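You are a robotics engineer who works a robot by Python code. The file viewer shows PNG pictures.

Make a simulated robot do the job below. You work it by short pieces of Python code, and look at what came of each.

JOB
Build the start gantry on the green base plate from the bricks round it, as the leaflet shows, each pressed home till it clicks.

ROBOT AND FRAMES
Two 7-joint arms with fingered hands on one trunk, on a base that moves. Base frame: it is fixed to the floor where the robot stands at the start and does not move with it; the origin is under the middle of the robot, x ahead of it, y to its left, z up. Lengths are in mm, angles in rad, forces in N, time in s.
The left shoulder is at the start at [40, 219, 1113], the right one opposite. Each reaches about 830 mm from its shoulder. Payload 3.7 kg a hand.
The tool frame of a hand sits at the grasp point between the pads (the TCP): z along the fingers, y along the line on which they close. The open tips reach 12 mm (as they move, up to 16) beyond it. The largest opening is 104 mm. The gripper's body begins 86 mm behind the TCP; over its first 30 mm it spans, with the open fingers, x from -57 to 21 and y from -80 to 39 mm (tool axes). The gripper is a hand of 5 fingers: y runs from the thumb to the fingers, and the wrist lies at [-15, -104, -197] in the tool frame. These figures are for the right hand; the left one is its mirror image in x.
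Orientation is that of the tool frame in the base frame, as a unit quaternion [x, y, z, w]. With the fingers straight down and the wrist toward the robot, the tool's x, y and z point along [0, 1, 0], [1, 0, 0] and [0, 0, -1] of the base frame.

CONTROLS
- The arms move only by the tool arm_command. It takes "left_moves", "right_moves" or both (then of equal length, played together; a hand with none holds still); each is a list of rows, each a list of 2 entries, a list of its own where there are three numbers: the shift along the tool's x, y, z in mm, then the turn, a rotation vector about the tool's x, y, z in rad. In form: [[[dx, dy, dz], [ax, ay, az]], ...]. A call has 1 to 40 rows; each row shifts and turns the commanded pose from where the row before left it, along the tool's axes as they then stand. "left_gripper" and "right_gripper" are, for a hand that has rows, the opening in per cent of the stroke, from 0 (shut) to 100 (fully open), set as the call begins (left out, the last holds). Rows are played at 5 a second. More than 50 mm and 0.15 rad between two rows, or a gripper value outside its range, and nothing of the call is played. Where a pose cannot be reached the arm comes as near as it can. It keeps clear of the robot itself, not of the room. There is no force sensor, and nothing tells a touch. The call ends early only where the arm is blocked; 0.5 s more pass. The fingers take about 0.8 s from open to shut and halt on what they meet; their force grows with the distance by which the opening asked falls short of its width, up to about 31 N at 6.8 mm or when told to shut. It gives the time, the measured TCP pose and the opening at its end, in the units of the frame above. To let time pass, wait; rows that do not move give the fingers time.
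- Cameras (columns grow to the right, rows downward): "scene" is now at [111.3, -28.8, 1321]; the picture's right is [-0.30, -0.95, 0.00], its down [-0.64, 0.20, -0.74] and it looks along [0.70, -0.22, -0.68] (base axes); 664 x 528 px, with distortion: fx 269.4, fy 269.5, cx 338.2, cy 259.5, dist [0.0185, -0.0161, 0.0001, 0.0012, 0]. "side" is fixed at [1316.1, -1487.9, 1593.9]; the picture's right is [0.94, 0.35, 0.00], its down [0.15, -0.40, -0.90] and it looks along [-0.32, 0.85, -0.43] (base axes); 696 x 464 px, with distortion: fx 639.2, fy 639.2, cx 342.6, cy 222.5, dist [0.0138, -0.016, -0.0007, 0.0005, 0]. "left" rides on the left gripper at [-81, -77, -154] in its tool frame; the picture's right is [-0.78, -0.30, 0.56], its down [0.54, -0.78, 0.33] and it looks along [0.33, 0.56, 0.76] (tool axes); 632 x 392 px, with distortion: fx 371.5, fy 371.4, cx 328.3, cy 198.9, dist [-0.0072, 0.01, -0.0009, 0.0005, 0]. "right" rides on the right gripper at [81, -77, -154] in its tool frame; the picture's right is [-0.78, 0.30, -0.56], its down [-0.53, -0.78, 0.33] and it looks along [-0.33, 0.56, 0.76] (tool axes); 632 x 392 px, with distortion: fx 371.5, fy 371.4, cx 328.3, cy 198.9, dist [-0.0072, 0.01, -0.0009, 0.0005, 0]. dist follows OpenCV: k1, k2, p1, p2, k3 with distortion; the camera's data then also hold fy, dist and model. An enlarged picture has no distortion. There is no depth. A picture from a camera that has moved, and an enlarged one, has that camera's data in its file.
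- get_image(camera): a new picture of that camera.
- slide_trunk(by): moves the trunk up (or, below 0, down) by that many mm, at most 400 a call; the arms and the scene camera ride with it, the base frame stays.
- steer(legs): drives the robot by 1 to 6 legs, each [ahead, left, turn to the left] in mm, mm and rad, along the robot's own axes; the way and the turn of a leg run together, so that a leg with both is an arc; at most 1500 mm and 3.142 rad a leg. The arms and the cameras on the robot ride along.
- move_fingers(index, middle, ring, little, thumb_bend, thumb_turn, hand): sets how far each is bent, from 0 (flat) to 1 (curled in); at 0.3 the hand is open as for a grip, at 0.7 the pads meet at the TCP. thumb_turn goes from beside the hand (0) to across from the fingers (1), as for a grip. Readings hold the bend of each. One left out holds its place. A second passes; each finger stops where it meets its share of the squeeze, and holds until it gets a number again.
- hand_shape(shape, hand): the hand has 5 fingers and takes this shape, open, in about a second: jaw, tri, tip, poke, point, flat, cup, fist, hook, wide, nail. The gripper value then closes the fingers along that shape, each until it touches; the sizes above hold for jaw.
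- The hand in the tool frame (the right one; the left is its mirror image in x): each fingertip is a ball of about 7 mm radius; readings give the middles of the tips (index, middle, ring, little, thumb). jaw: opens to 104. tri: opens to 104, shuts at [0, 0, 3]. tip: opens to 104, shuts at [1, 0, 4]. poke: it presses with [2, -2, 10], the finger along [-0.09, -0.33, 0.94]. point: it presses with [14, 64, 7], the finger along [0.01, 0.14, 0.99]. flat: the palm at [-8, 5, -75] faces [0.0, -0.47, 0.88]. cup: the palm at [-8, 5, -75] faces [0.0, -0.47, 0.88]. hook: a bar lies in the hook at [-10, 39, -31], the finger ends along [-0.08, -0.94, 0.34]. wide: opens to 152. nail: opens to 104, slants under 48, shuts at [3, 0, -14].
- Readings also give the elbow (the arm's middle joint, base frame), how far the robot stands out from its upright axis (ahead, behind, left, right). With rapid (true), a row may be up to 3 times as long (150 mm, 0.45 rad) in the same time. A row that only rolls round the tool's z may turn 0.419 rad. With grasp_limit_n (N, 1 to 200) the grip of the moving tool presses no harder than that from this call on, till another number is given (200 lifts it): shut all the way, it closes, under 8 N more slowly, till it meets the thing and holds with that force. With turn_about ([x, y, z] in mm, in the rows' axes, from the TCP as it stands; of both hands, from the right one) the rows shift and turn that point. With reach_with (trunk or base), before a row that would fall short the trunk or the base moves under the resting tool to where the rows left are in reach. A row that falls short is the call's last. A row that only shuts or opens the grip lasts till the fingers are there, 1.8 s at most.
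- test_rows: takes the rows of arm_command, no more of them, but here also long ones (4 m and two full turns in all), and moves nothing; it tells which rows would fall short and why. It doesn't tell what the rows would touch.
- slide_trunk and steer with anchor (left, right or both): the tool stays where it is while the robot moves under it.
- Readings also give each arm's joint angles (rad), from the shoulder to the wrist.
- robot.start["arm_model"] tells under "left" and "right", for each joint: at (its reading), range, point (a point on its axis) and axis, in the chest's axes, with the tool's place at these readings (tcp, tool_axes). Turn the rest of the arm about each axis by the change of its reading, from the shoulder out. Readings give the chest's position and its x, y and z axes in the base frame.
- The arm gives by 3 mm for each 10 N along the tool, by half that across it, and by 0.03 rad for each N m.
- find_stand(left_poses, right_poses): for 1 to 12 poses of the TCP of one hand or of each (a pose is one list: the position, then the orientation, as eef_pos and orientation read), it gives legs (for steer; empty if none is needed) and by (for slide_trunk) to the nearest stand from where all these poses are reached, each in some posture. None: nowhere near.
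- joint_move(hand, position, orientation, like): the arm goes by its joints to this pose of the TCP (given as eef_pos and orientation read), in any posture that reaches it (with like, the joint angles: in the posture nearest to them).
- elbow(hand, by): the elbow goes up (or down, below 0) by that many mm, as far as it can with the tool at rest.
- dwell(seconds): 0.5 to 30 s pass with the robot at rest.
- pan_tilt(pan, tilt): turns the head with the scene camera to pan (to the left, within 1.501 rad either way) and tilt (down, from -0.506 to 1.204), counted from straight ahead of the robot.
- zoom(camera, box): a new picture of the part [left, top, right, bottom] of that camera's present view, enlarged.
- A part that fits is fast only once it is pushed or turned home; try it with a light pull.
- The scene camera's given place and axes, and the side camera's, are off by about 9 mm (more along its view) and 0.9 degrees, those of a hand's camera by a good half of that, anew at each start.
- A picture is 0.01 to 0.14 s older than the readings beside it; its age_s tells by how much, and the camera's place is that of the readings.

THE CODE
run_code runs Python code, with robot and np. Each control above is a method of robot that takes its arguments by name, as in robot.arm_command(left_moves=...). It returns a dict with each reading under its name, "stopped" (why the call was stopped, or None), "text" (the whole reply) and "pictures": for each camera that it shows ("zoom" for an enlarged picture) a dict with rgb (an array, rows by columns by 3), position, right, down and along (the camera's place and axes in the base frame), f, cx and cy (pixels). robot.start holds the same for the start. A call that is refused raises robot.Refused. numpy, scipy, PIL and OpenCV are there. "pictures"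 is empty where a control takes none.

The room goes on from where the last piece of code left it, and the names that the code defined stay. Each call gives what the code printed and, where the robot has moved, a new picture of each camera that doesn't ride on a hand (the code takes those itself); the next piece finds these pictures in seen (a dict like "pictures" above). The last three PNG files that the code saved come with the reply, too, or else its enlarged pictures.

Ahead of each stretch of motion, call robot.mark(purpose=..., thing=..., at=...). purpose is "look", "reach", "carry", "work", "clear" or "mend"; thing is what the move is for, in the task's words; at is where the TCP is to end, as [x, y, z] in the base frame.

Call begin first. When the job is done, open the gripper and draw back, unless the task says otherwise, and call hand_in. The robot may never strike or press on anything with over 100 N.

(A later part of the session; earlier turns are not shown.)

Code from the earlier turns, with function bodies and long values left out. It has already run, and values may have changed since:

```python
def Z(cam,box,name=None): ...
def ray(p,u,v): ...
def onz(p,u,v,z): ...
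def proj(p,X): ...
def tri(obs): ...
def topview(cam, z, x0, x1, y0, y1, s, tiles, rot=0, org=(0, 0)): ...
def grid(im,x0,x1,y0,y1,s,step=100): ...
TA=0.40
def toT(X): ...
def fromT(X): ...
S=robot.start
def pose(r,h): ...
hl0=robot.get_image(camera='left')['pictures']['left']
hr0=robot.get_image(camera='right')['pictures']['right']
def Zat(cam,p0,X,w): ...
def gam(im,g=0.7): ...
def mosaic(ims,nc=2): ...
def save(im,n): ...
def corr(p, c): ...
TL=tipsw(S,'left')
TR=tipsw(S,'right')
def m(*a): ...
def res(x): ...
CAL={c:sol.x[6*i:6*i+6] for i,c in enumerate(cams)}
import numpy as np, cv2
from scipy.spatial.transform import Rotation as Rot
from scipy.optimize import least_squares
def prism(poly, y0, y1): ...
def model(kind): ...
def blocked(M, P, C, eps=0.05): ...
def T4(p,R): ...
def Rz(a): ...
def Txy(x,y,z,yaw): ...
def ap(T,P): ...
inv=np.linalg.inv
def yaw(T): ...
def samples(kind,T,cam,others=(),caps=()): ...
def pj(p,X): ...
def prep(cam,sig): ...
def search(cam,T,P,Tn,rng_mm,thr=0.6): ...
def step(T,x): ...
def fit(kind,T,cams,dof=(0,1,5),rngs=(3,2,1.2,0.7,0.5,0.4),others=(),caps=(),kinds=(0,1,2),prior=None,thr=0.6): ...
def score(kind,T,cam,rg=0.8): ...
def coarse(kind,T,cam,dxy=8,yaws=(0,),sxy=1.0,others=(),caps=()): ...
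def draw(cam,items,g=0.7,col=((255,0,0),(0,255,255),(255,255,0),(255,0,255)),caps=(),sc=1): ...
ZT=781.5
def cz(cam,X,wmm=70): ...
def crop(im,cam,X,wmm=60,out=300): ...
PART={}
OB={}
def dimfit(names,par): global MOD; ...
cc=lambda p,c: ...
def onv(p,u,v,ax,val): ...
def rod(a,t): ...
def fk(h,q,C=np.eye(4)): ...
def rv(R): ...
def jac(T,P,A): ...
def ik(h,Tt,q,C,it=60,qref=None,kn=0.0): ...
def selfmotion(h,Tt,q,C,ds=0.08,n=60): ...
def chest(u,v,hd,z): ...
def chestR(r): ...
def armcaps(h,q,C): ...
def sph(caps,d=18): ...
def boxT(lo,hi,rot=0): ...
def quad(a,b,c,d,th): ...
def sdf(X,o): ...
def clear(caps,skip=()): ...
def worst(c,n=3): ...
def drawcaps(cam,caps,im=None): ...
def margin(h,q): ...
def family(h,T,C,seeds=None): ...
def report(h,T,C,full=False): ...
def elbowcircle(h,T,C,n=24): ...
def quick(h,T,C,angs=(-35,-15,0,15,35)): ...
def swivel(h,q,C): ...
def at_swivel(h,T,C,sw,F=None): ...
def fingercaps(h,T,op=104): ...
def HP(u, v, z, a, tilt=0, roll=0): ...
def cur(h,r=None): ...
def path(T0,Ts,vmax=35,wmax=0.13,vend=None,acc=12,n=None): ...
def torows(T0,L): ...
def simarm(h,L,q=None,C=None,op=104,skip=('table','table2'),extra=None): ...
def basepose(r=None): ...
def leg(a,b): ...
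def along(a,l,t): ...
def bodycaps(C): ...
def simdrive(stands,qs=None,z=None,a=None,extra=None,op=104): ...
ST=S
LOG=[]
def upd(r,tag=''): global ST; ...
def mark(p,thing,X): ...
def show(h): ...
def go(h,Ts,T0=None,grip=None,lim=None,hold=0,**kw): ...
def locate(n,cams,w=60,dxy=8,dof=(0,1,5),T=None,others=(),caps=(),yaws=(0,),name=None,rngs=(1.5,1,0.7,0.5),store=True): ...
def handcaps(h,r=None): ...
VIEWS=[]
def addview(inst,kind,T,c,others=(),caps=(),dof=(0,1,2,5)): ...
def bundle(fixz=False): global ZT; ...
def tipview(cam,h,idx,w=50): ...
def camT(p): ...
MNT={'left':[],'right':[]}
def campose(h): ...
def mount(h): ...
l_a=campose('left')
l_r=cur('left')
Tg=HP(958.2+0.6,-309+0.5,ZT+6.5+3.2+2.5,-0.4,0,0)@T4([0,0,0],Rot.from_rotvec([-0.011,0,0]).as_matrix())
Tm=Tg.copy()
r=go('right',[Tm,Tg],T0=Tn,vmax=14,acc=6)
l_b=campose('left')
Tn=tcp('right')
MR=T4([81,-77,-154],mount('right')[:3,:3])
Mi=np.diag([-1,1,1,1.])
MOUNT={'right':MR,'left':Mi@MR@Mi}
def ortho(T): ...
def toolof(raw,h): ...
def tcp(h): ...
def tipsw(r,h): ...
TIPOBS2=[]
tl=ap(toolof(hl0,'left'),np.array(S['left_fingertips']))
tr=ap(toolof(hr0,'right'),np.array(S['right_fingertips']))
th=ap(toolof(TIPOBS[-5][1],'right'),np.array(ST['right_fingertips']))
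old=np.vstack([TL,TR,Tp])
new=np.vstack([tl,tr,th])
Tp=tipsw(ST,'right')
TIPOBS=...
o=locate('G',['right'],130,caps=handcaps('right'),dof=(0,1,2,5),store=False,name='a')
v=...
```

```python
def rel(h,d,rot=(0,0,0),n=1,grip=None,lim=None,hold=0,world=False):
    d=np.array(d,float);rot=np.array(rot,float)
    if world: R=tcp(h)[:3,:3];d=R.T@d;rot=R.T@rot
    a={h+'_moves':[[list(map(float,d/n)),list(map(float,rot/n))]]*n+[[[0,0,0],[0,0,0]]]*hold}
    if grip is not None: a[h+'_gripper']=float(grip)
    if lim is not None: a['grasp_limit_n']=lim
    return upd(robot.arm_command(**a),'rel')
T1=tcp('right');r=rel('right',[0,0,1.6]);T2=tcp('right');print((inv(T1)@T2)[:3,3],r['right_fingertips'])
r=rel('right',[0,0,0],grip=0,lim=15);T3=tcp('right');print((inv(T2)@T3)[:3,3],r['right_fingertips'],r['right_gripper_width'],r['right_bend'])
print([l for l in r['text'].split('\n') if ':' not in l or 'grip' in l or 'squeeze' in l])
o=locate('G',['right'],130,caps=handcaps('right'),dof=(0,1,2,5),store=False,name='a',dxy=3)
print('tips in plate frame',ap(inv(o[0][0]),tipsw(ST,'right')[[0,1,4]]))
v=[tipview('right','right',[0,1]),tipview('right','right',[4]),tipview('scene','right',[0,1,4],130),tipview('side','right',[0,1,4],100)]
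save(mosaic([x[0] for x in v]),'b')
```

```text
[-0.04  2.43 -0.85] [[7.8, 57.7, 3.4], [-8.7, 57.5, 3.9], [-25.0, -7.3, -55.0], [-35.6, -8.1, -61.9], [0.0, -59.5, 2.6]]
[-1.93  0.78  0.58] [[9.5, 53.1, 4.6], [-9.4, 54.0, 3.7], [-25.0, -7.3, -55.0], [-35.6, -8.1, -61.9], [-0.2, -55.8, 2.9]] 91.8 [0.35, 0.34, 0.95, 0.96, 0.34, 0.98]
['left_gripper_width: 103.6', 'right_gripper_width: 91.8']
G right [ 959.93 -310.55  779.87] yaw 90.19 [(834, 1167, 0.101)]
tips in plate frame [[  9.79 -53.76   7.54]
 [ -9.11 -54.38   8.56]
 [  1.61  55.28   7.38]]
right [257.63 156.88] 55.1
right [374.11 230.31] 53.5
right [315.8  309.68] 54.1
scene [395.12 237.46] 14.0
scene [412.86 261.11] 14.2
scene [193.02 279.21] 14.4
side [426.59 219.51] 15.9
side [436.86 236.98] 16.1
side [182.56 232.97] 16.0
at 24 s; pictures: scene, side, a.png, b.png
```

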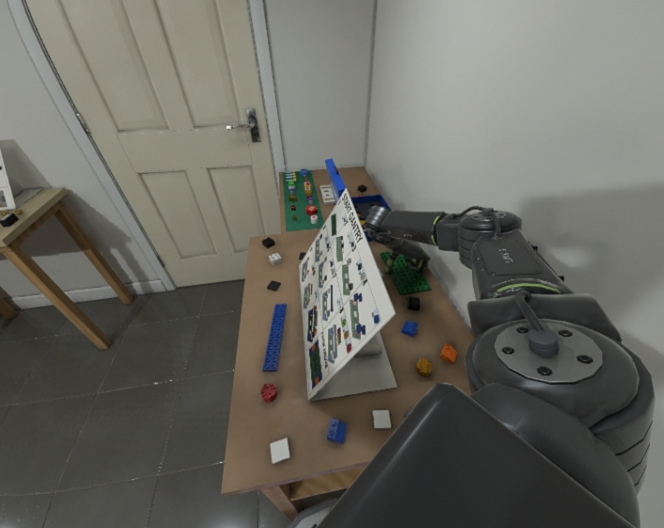

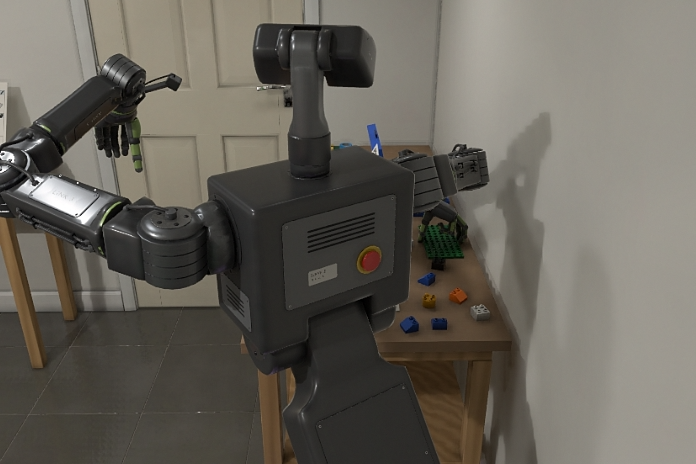

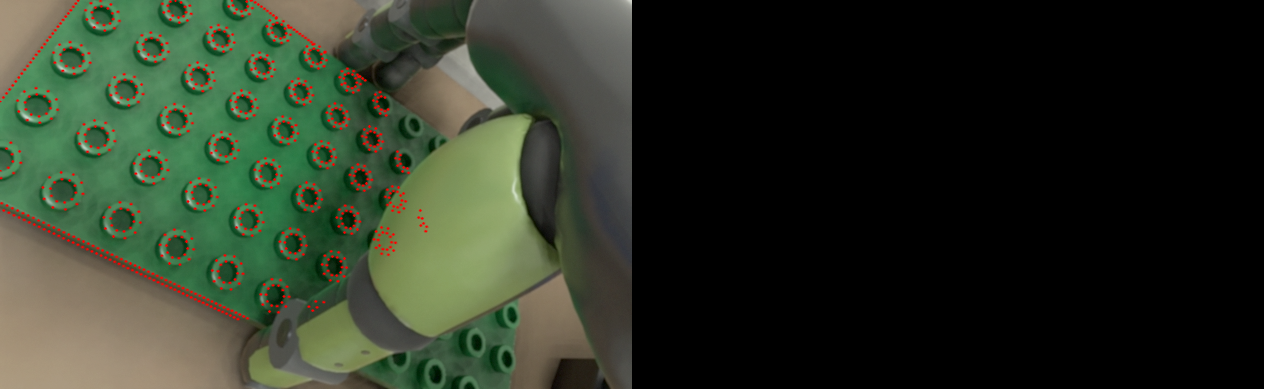

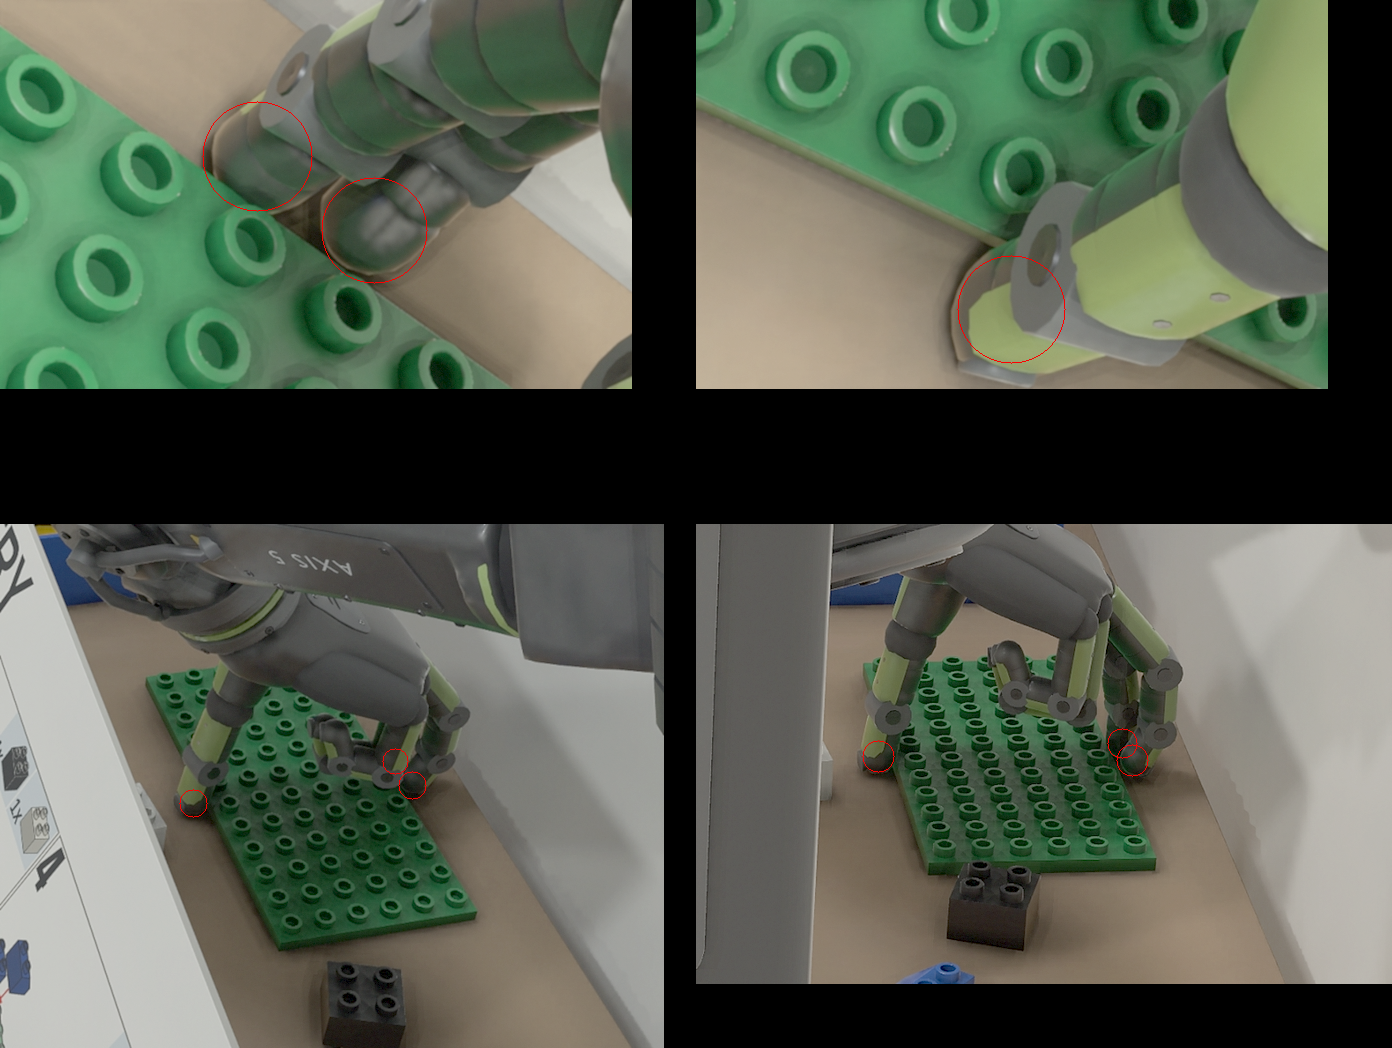

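```python
def inhand(h,T,c): return inv(toolof(c['raw'],h))@T
o=locate('G',['side'],150,store=False,dxy=3,dof=(0,1,5))
o=locate('G',['right'],130,caps=handcaps('right'),dof=range(6),store=False,dxy=3);G0=inhand('right',*o[0]);print(G0[:3])
mark('carry','green base plate',HP(520,-245,790,0)[:3,3])
r=rel('right',[0,0,-5],n=2);print(r['right_fingertips'],r['right_gripper_width'])
o=locate('G',['right'],130,T=tcp('right')@G0,caps=handcaps('right'),dof=range(6),store=False,dxy=4,name='a');G1=inhand('right',*o[0]);print(G1[:3])
v=[tipview('scene','right',[0,1,4],130),tipview('side','right',[0,1,4],100)]
save(mosaic([x[0] for x in v]),'b')
```

```text
G side [ 959.24 -307.94  780.09] yaw 90.16 [(1670, 2070, 0.114)]
G right [ 959.94 -310.57  779.92] yaw 90.17 [(822, 1167, 0.098)]
[[ 1.   -0.01 -0.   -1.03]
 [-0.01 -1.    0.02 -0.63]
 [-0.   -0.02 -1.   11.2 ]]
[[8.2, 49.2, 4.0], [-9.5, 49.9, 4.0], [-24.6, -6.8, -58.0], [-35.9, -8.2, -64.3], [-0.4, -51.4, 3.8]] 90.8
G right [ 960.35 -309.88  781.16] yaw 90.02 [(804, 1146, 0.1)]
[[ 1.   -0.01 -0.   -1.11]
 [-0.01 -1.    0.01  0.3 ]
 [-0.   -0.01 -1.   13.95]]
scene [390.04 239.85] 14.0
scene [406.02 263.36] 14.3
scene [202.32 279.21] 14.4
side [417.49 217.83] 15.9
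side [426.6  235.95] 16.1
side [191.65 231.76] 16.0
at 25 s; pictures: scene, side, a.png, b.png
```

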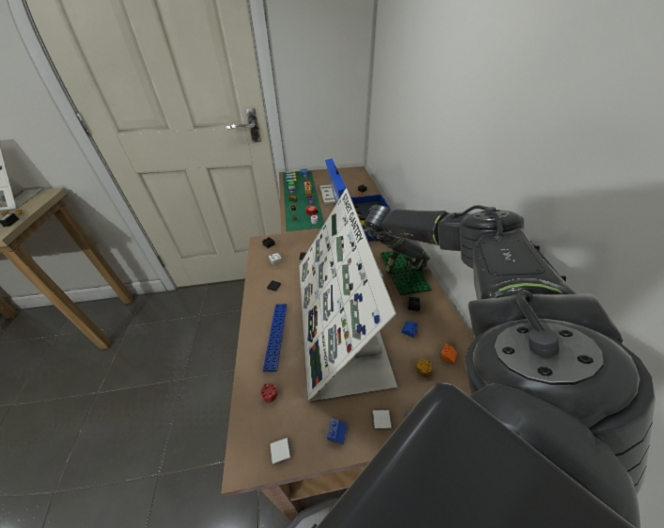

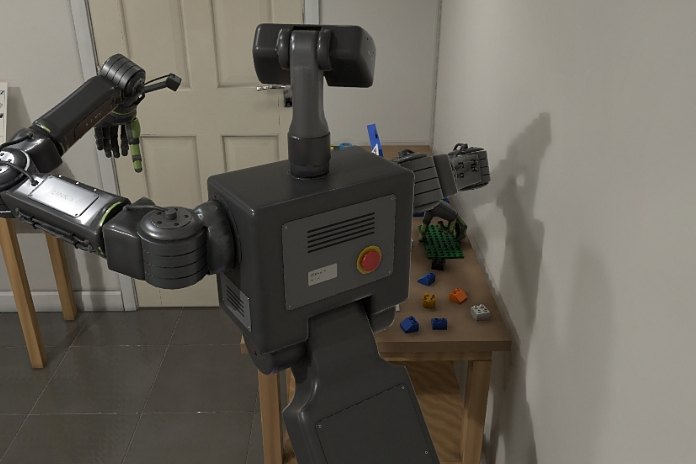

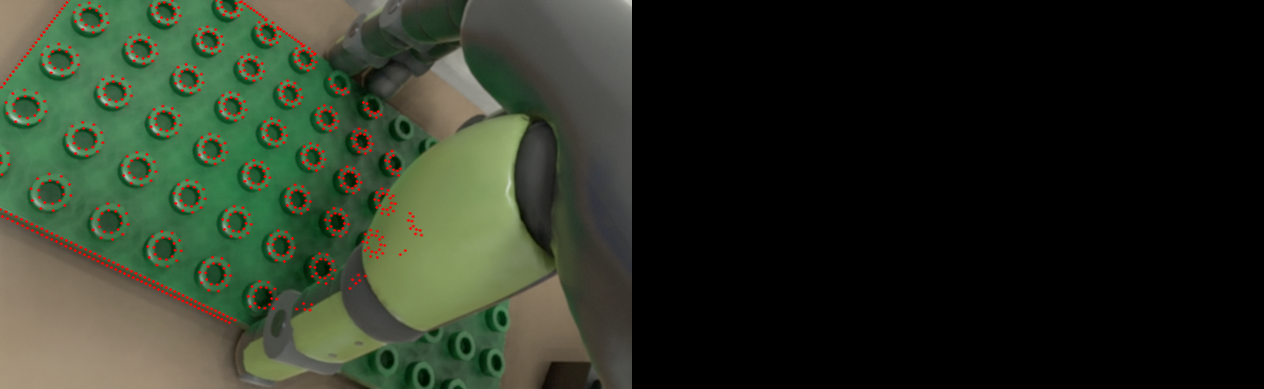

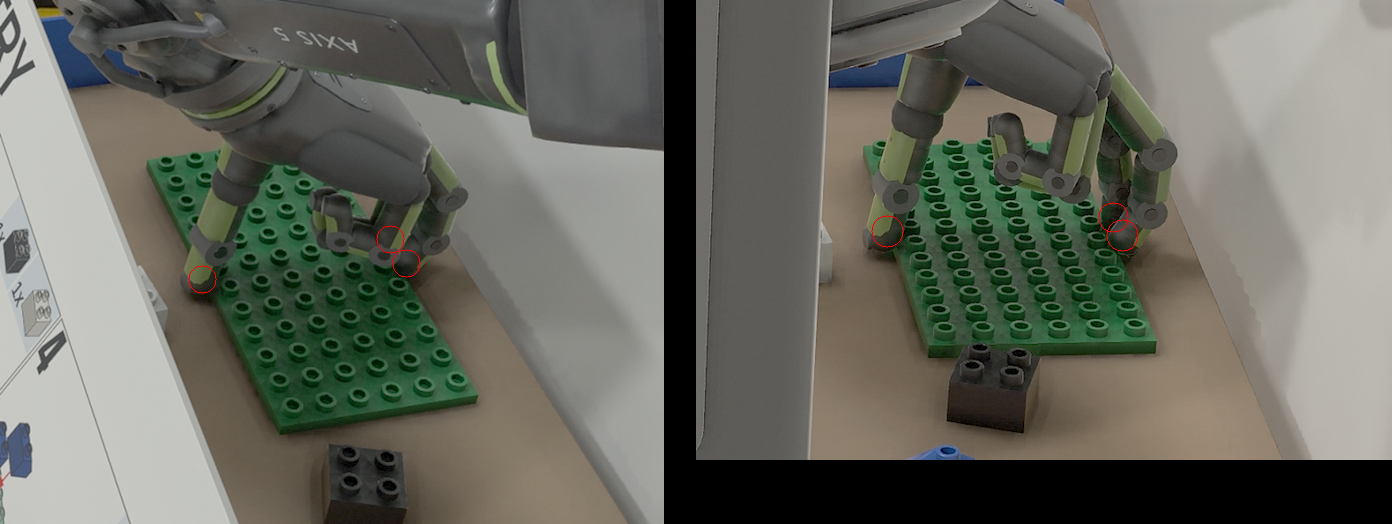

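```python
o=locate('G',['side','scene'],150,store=False,dxy=3,dof=(0,1,5))
T2,st,_=fit('green',o[0][0],[o[0][1],o[1][1]],dof=range(6),rngs=(1.5,1,.6));print(toT(T2[:3,3]),T2[2,:2],st)
print(ST['right_bend'],ST['text'][-300:])
a=cz('side',fromT([1010,-310,790]),45);b=cz('scene',fromT([905,-310,790]),45);c_=cz('right',tipsw(ST,'right')[4],45);d=cz('right',tipsw(ST,'right')[0],45)
save(mosaic([gam(x['rgb'],0.55) for x in(a,b,c_,d)]),'a')
```

```text
G side [ 959.25 -308.24  780.09] yaw 90.17 [(1661, 2070, 0.119)]
G scene [ 960.61 -306.47  780.09] yaw 90.18 [(1626, 2078, 0.136)]
[ 959.39 -307.31  779.62] [0. 0.] [(1662, 2070, 0.114), (724, 2079, 0.364)]
[0.36, 0.37, 0.97, 0.98, 0.33, 0.98] .571]
trunk travel left (down, up): [-409.0, 63.0]
robot x, y, heading: [961.0, -664.5, 2.516]
stands out: [621.0, 338.0, 459.0, 702.0]
chest position: [958.5, -665.4, 1172.3]
chest axes: [[-0.8113, 0.5846, -0.0021], [-0.5846, -0.8113, 0.0009], [-0.0012, 0.0019, 1.0]]
head pan, tilt: [-0.749, 0.721]
at 25 s; pictures: a.png
```

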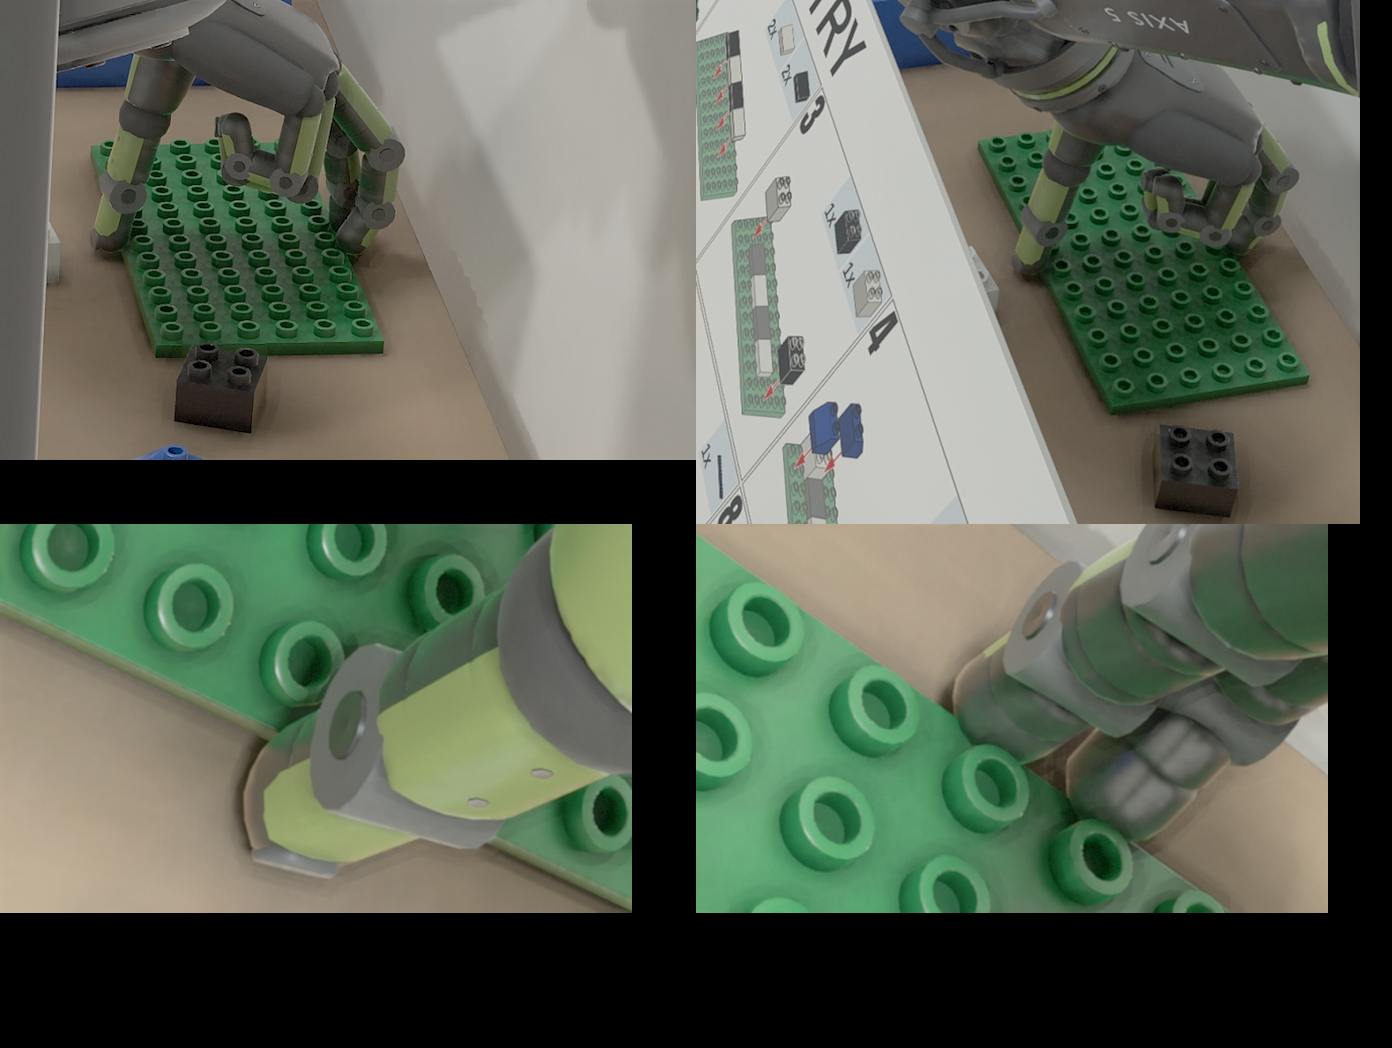

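```python
r=rel('right',[0,0,-4],n=2);print(r['right_fingertips'],r['right_gripper_width'],r['right_bend'])
o=locate('G',['right'],130,T=tcp('right')@G1,caps=handcaps('right'),dof=range(6),store=False,dxy=5);G2=inhand('right',*o[0]);print(G2[:3])
o=locate('G',['side'],150,store=False,dxy=10,dof=(0,1,5))
a=cz('side',fromT([1010,-310,790]),45);b=cz('scene',fromT([950,-310,790]),45);c_=cz('right',tipsw(ST,'right')[4],45);d=cz('right',tipsw(ST,'right')[0],45)
save(mosaic([gam(x['rgb'],0.55) for x in(a,b,c_,d)]),'a')
```

```text
[[9.0, 48.2, 4.2], [-7.6, 48.4, 4.1], [-25.4, -6.2, -60.2], [-37.1, -7.1, -66.3], [-0.2, -48.1, 3.5]] 85.4 [0.39, 0.38, 0.98, 0.99, 0.37, 0.99]
G right [ 959.41 -308.9   779.4 ] yaw 90.17 [(847, 1224, 0.098)]
[[ 1.   -0.01 -0.   -0.57]
 [-0.01 -1.    0.01 -1.03]
 [-0.   -0.01 -1.   17.81]]
G side [ 959.24 -308.25  780.09] yaw 90.18 [(1659, 2070, 0.12)]
at 26 s; pictures: scene, side, a.png
```

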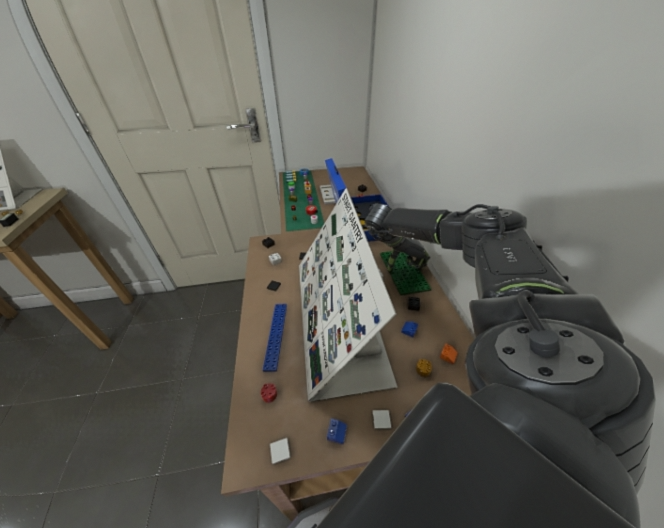

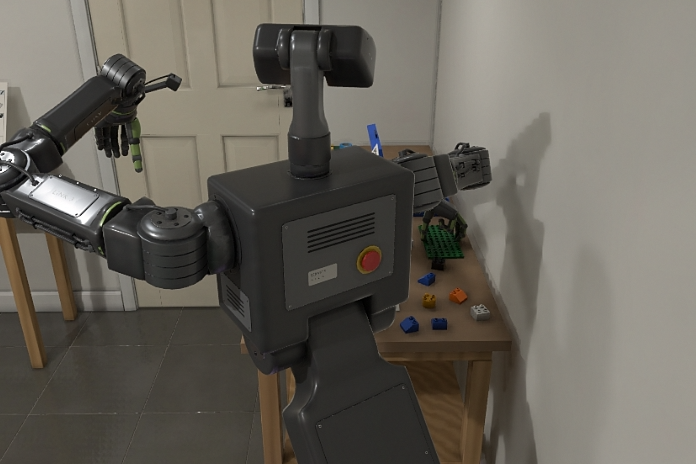

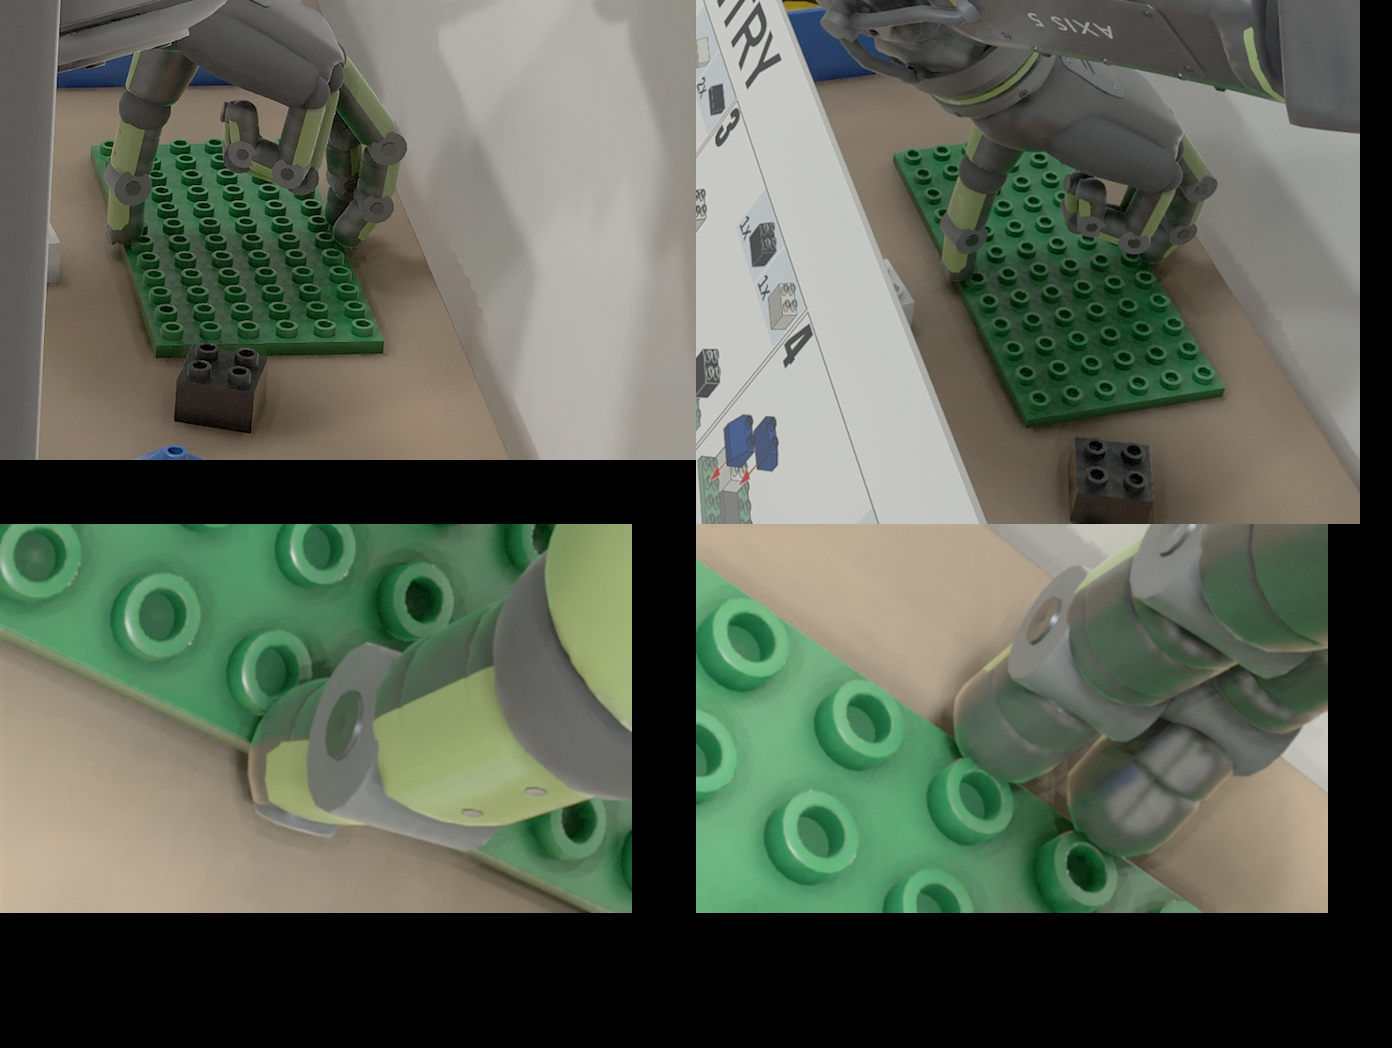

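```python
def recal(c):
    q=corr(dict(c['raw'],rgb=c['rgb']),CAL[c['cam']]);q['raw']=c['raw'];q['cam']=c['cam'];return q
c0=recal(OB['G'][0]);T0_,st,_=fit('green',PART['G'][1],[c0],rngs=(1.5,1,.6,.5));print(toT(T0_[:3,3]),np.degrees(yaw(T0_)-TA),st)
print(toT(o[0][0][:3,3]),np.degrees(yaw(o[0][0])-TA))
for T in(T0_,o[0][0]): print(toT(ap(T,[[-96,48,0],[-96,-48,0],[96,48,0],[96,-48,0]])).ravel())
for tag,r_ in LOG[-7:]: print(tag,r_['t'],toT(np.array(r_['right_eef_pos'])),np.array(r_['right_joint angles']))
```

```text
[ 957.48 -308.29  780.09] 89.69426103689922 [(2017, 2069, 0.082)]
[ 959.24 -308.25  780.09] 90.18300099232661
[ 908.97 -404.03  780.09 1004.97 -404.54  780.09  909.99 -212.03  780.09 1005.99 -212.54  780.09]
[ 911.55 -404.4   780.09 1007.55 -404.1   780.09  910.93 -212.4   780.09 1006.93 -212.1   780.09]
 18.1 [ 913.61 -210.6  1105.6 ] [ 1.76  0.93 -1.4   0.76 -2.43  1.85 -1.37]
go 21.5 [ 951.58 -296.68  832.3 ] [ 1.16  1.16 -1.41  1.06 -2.14  1.58 -1.05]
go 23.0 [ 959.22 -308.16  791.5 ] [ 1.08  1.11 -1.45  1.03 -2.17  1.53 -0.98]
rel 23.4 [ 960.1  -308.64  790.6 ] [ 1.08  1.11 -1.45  1.02 -2.17  1.53 -0.98]
rel 24.1 [ 961.28 -308.17  789.  ] [ 1.08  1.11 -1.45  1.02 -2.17  1.53 -0.99]
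rel 25.0 [ 959.27 -308.29  793.3 ] [ 1.08  1.12 -1.45  1.03 -2.17  1.53 -0.98]
rel 25.9 [ 961.17 -309.96  797.1 ] [ 1.09  1.13 -1.44  1.04 -2.17  1.54 -0.99]
at 26 s; pictures: none, as the robot has not moved
```

```python
mark('mend','green base plate',HP(959,-308,790,0)[:3,3])
r=rel('right',[0,0,0],grip=100);print(r['right_fingertips'],r['right_gripper_width'],r['right_bend'])
o=locate('G',['right'],130,T=tcp('right')@G2,caps=handcaps('right'),dof=range(6),store=False,dxy=5);G3=inhand('right',*o[0]);print(G3[:3])
o=locate('G',['side'],150,store=False,dxy=10,dof=(0,1,5))
a=Z('side',[440,205,480,232]);b=Z('scene',[400,245,440,277]);c_=cz('right',tipsw(ST,'right')[4],30);d=cz('right',tipsw(ST,'right')[1],30)
save(mosaic([gam(x['rgb'],0.55) for x in(a,b,c_,d)]),'a')
```

```text
[[9.3, 54.8, 3.8], [-7.5, 59.3, 4.7], [-24.5, -7.0, -55.8], [-35.9, -9.0, -61.6], [0.2, -60.4, 1.7]] 97.5 [0.32, 0.3, 0.95, 0.97, 0.34, 0.97]
G right [ 959.51 -308.62  780.26] yaw 90.16 [(879, 1240, 0.098)]
[[ 1.   -0.01 -0.   -1.  ]
 [-0.01 -1.    0.01 -0.72]
 [-0.   -0.01 -1.   17.08]]
G side [ 958.75 -308.18  780.09] yaw 90.23 [(1708, 2070, 0.116)]
at 33 s; pictures: scene, side, a.png
```

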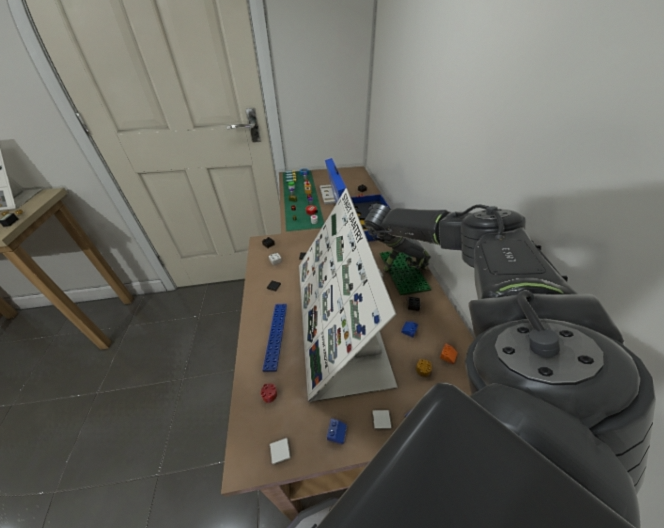

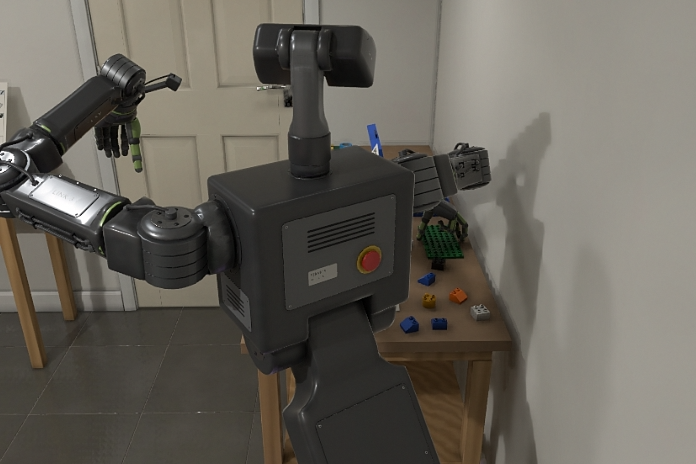

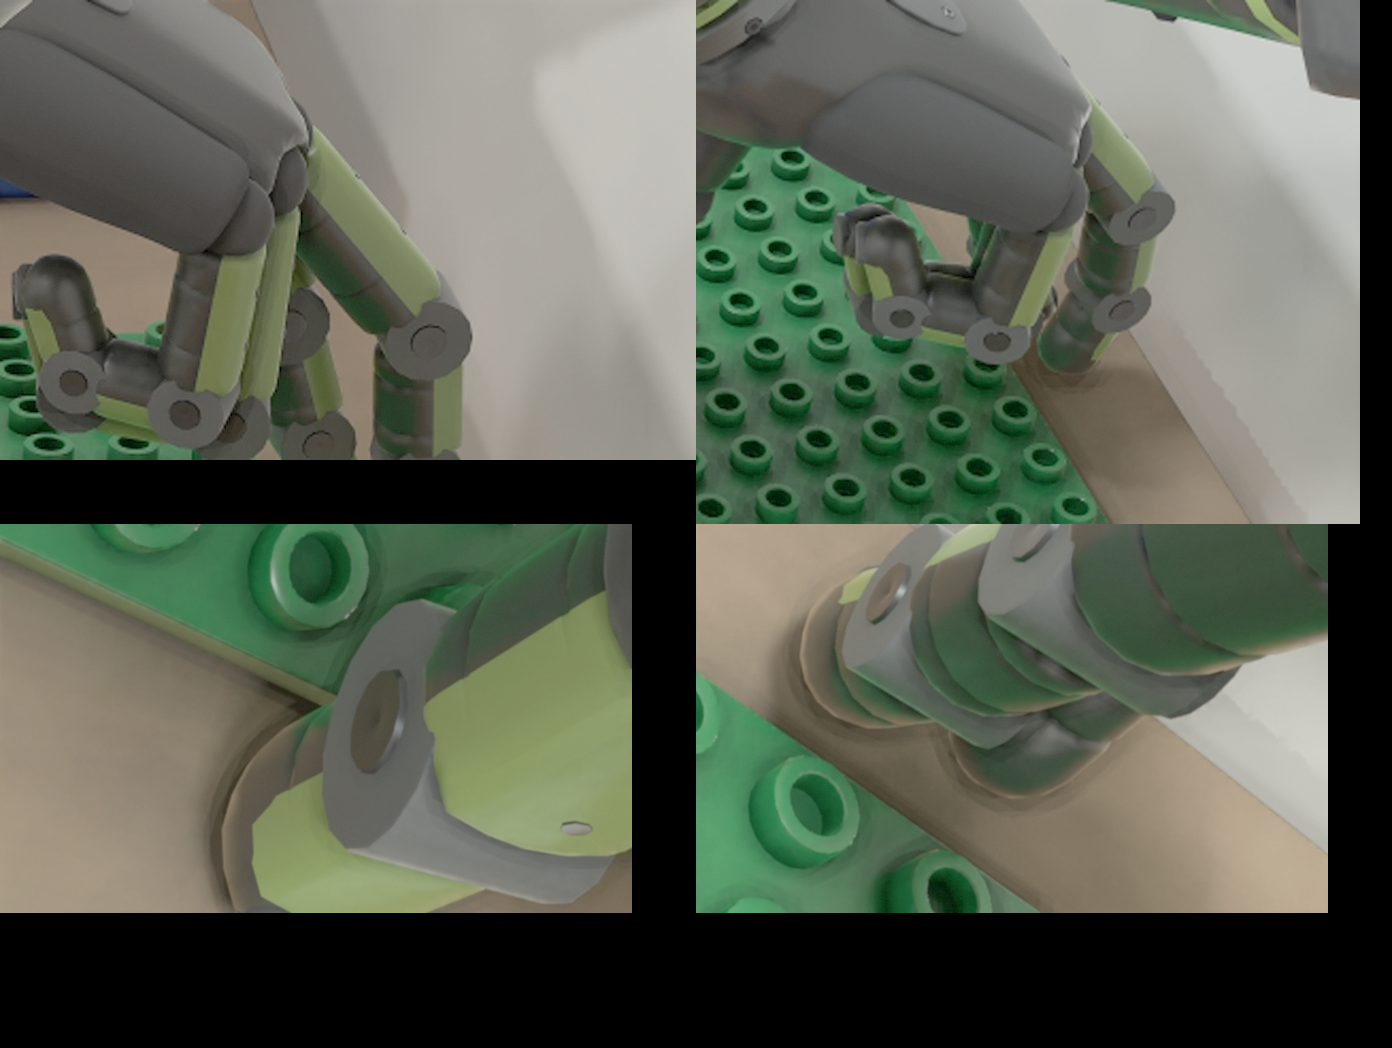

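```python
def refit_view(v,T):
    c=corr(v['raw'],CAL[v['cam']])
    s=least_squares(lambda x:((pj(c,ap(step(T,x*[1,1,1,.02,.02,.02]),v['P']))-v['q'])*v['n']).sum(1),np.zeros(6));return step(T,s.x*[1,1,1,.02,.02,.02])
for v_ in VIEWS:
    if v_['cam']=='right' and v_['inst']=='G':
        T=refit_view(v_,PART['G'][1]);Tt=toolof(v_['raw'],'right');print(toT(Tt[:3,3]),'tool in plate',(inv(T)@Tt)[:3,3],'rot',np.degrees(rv(T[:3,:3]@Rz(-yaw(T)))))
for G_ in(G0,G1,G2,G3): print(inv(G_)[:3,3],np.degrees(G_[2,:2]))
r=upd(robot.test_rows(right_moves=[[[0,0,0],[0,0,0]]])) if False else None
print(robot.test_rows(right_moves=[[[0,0,0],[0,0,0]]])['text'])
```

```text
[ 912.29 -209.95 1105.28] tool in plate [ 96.49  43.86 327.38] rot [-0.02 -0.34  0.  ]
[ 950.21 -296.42  834.93] tool in plate [13.18  6.99 53.68] rot [-0.02  0.03 -0.  ]
[ 957.19 -307.49  790.8 ] tool in plate [ 1.26 -0.18 11.68] rot [-0.13 -0.01  0.  ]
[ 1.06 -0.46 11.21] [-0.21 -0.98]
[ 1.15  0.46 13.94] [-0.13 -0.7 ]
[ 0.61 -0.88 17.82] [-0.15 -0.51]
[ 1.05 -0.55 17.09] [-0.17 -0.61]
every row is in reach
right fingertips at the last pose, as now bent (base frame): [[1053.0, 119.0, 793.0], [1062.0, 105.0, 793.0], [1007.0, 64.0, 851.0], [1010.0, 53.0, 858.0], [949.0, 67.0, 793.0]]
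at 36 s; pictures: scene, side
```

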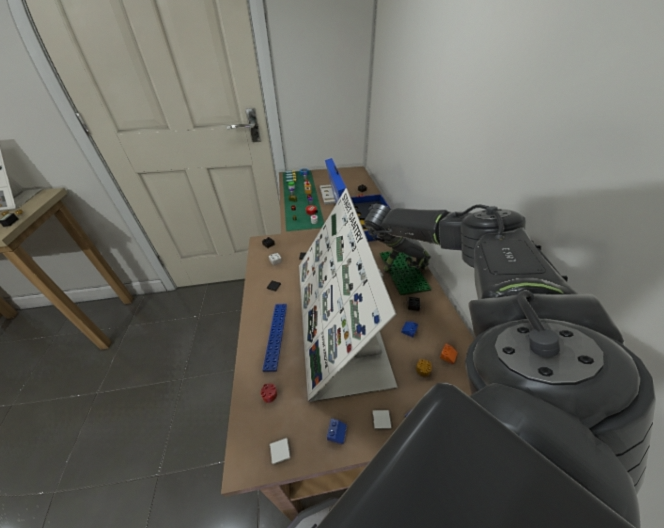

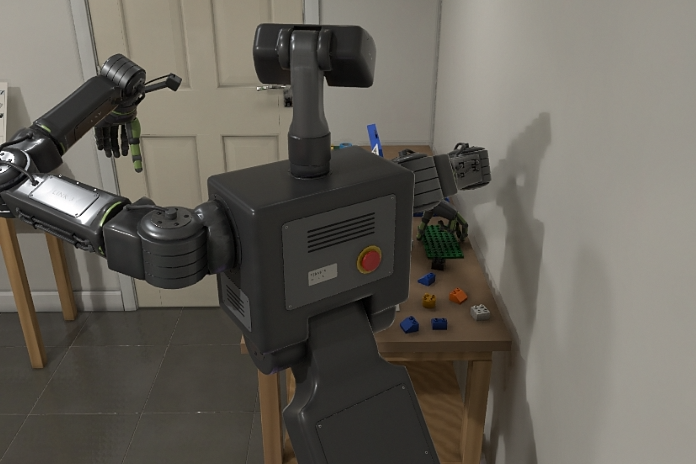

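```python
def ginfo(G_,tag):
    o=locate('G',['right'],130,T=tcp('right')@G_,caps=handcaps('right'),dof=range(6),store=False,dxy=6);G=inhand('right',*o[0])
    print(tag,'tool in plate',inv(G)[:3,3],np.degrees(G[2,:2]),'tips',ap(inv(G),np.array(ST['right_fingertips'])[[0,1,4]]).ravel(),'w',ST['right_gripper_width'],ST['right_bend'],'t',ST['t']);return G
r=rel('right',[0,0,7.0],rot=[-0.004,0,0],n=2);Gp=G3.copy();Gp[2,3]=11.5;G4=ginfo(Gp,'down')
r=rel('right',[0,0,0],grip=0,lim=5,hold=3);G5=ginfo(G4,'closed')
a=cz('side',fromT([1010,-310,790]),45);b=cz('scene',fromT([950,-310,790]),45);c_=cz('right',tipsw(ST,'right')[4],45);d=cz('right',tipsw(ST,'right')[0],45)
save(mosaic([gam(x['rgb'],0.55) for x in(a,b,c_,d)]),'a')
```

```text
G right [ 959.53 -309.24  779.75] yaw 90.21 [(857, 1209, 0.099)]
down tool in plate [ 1.31 -0.06 11.62] [-0.22 -0.77] tips [  9.08 -57.1    8.45  -6.84 -59.34   7.74   2.15  60.3    9.1 ] w 97.5 [0.31, 0.3, 0.95, 0.97, 0.34, 0.97] t 38.3
G right [ 960.86 -309.14  779.84] yaw 89.97 [(832, 1167, 0.101)]
closed tool in plate [ 1.23  1.13 11.95] [-0.19 -0.74] tips [ 10.22 -52.6    8.01  -8.37 -51.46   8.26   1.32  53.98   8.17] w 91.6 [0.33, 0.35, 0.98, 1.0, 0.36, 0.98] t 41.8
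at 42 s; pictures: scene, side, a.png
```

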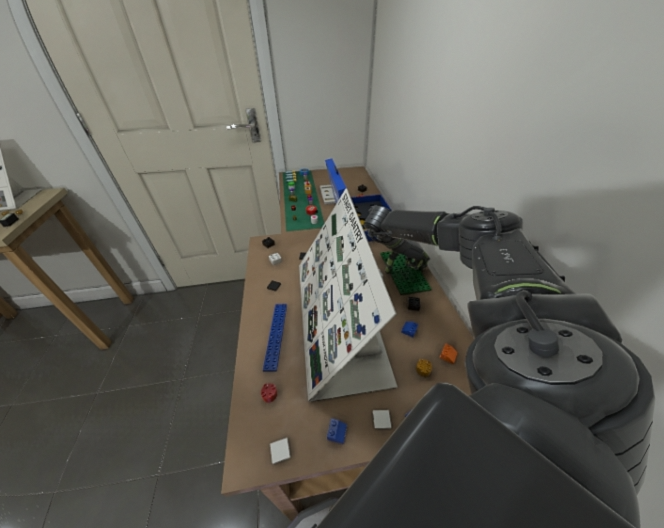

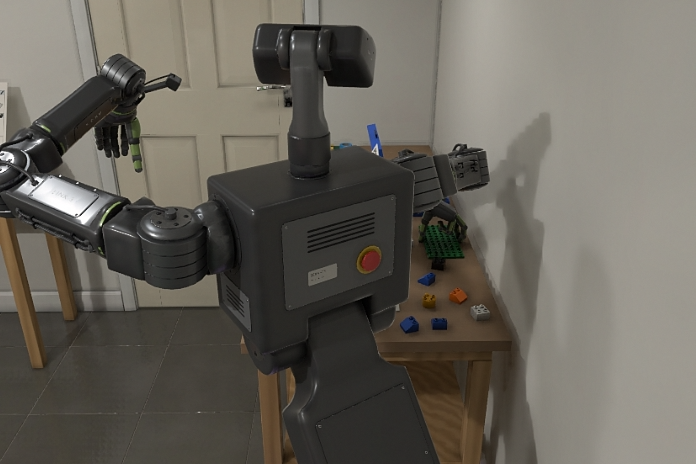

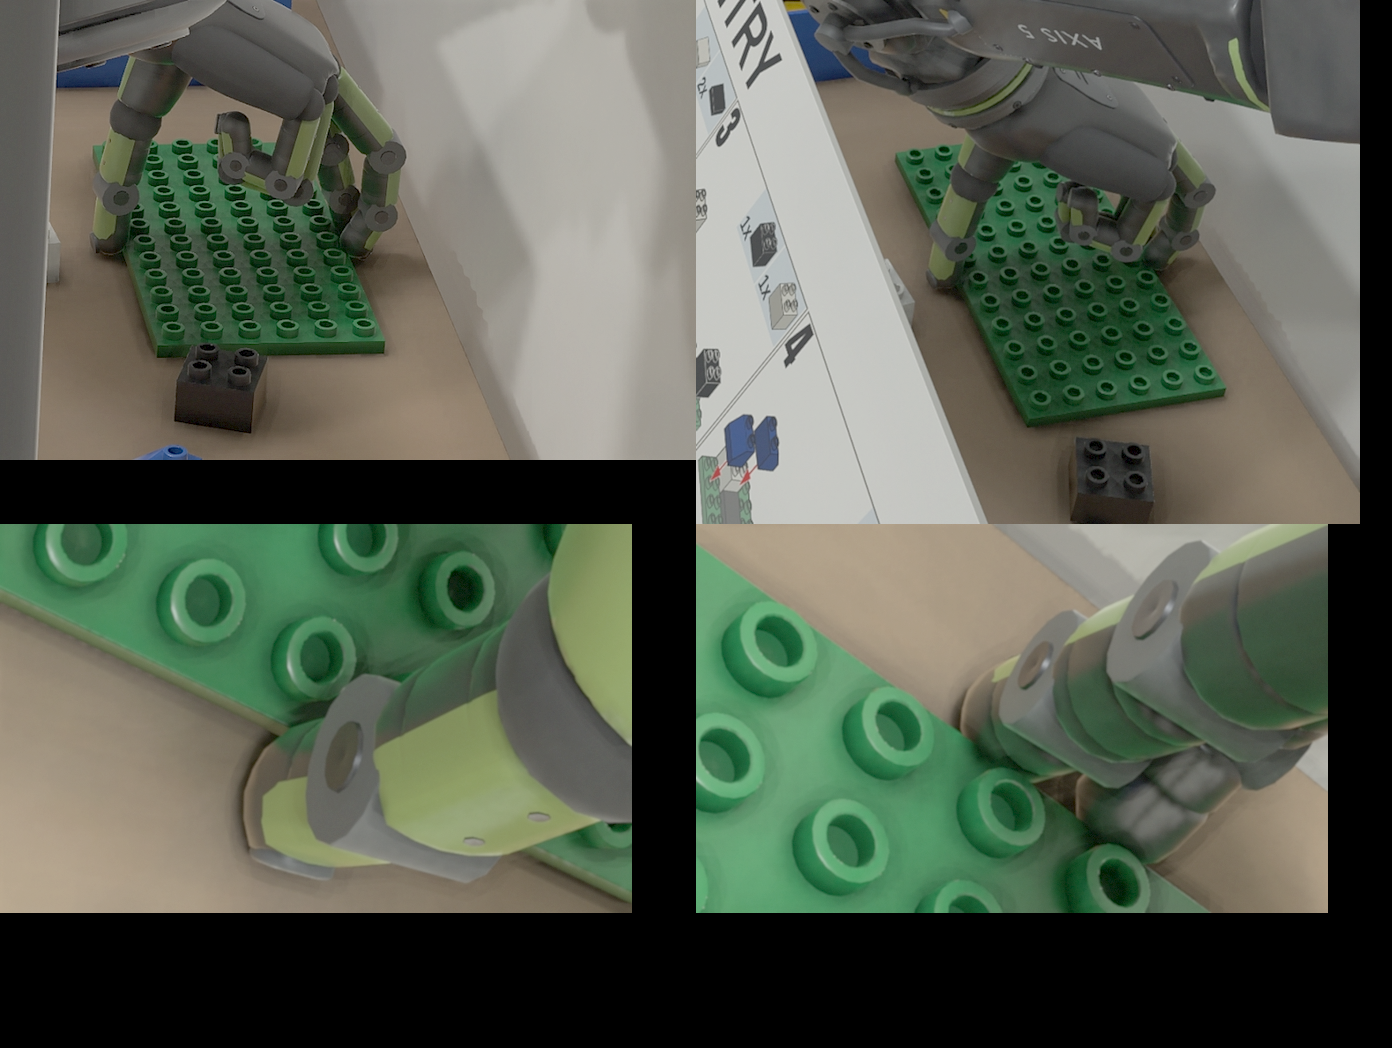

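```python
r=rel('right',[0,0,-5],n=2);G6=ginfo(G5,'lift')
o=locate('G',['side'],150,store=False,dxy=10,dof=(0,1,5))
a=cz('side',fromT([1010,-310,790]),45);b=cz('scene',fromT([950,-310,790]),45);c_=cz('right',tipsw(ST,'right')[4],45);d=cz('right',tipsw(ST,'right')[0],45)
save(mosaic([gam(x['rgb'],0.55) for x in(a,b,c_,d)]),'a')
```

```text
G right [ 962.95 -311.65  781.74] yaw 90.30 [(831, 1154, 0.115)]
lift tool in plate [ 1.8   3.24 14.1 ] [-0.19 -3.09] tips [ 10.36 -50.06  11.94  -8.02 -48.3   12.81   1.6   54.59   8.03] w 90.6 [0.33, 0.35, 1.0, 1.0, 0.37, 0.98] t 42.9
G side [ 962.65 -305.33  780.09] yaw 90.01 [(928, 2070, 0.29)]
at 43 s; pictures: scene, side, a.png
```

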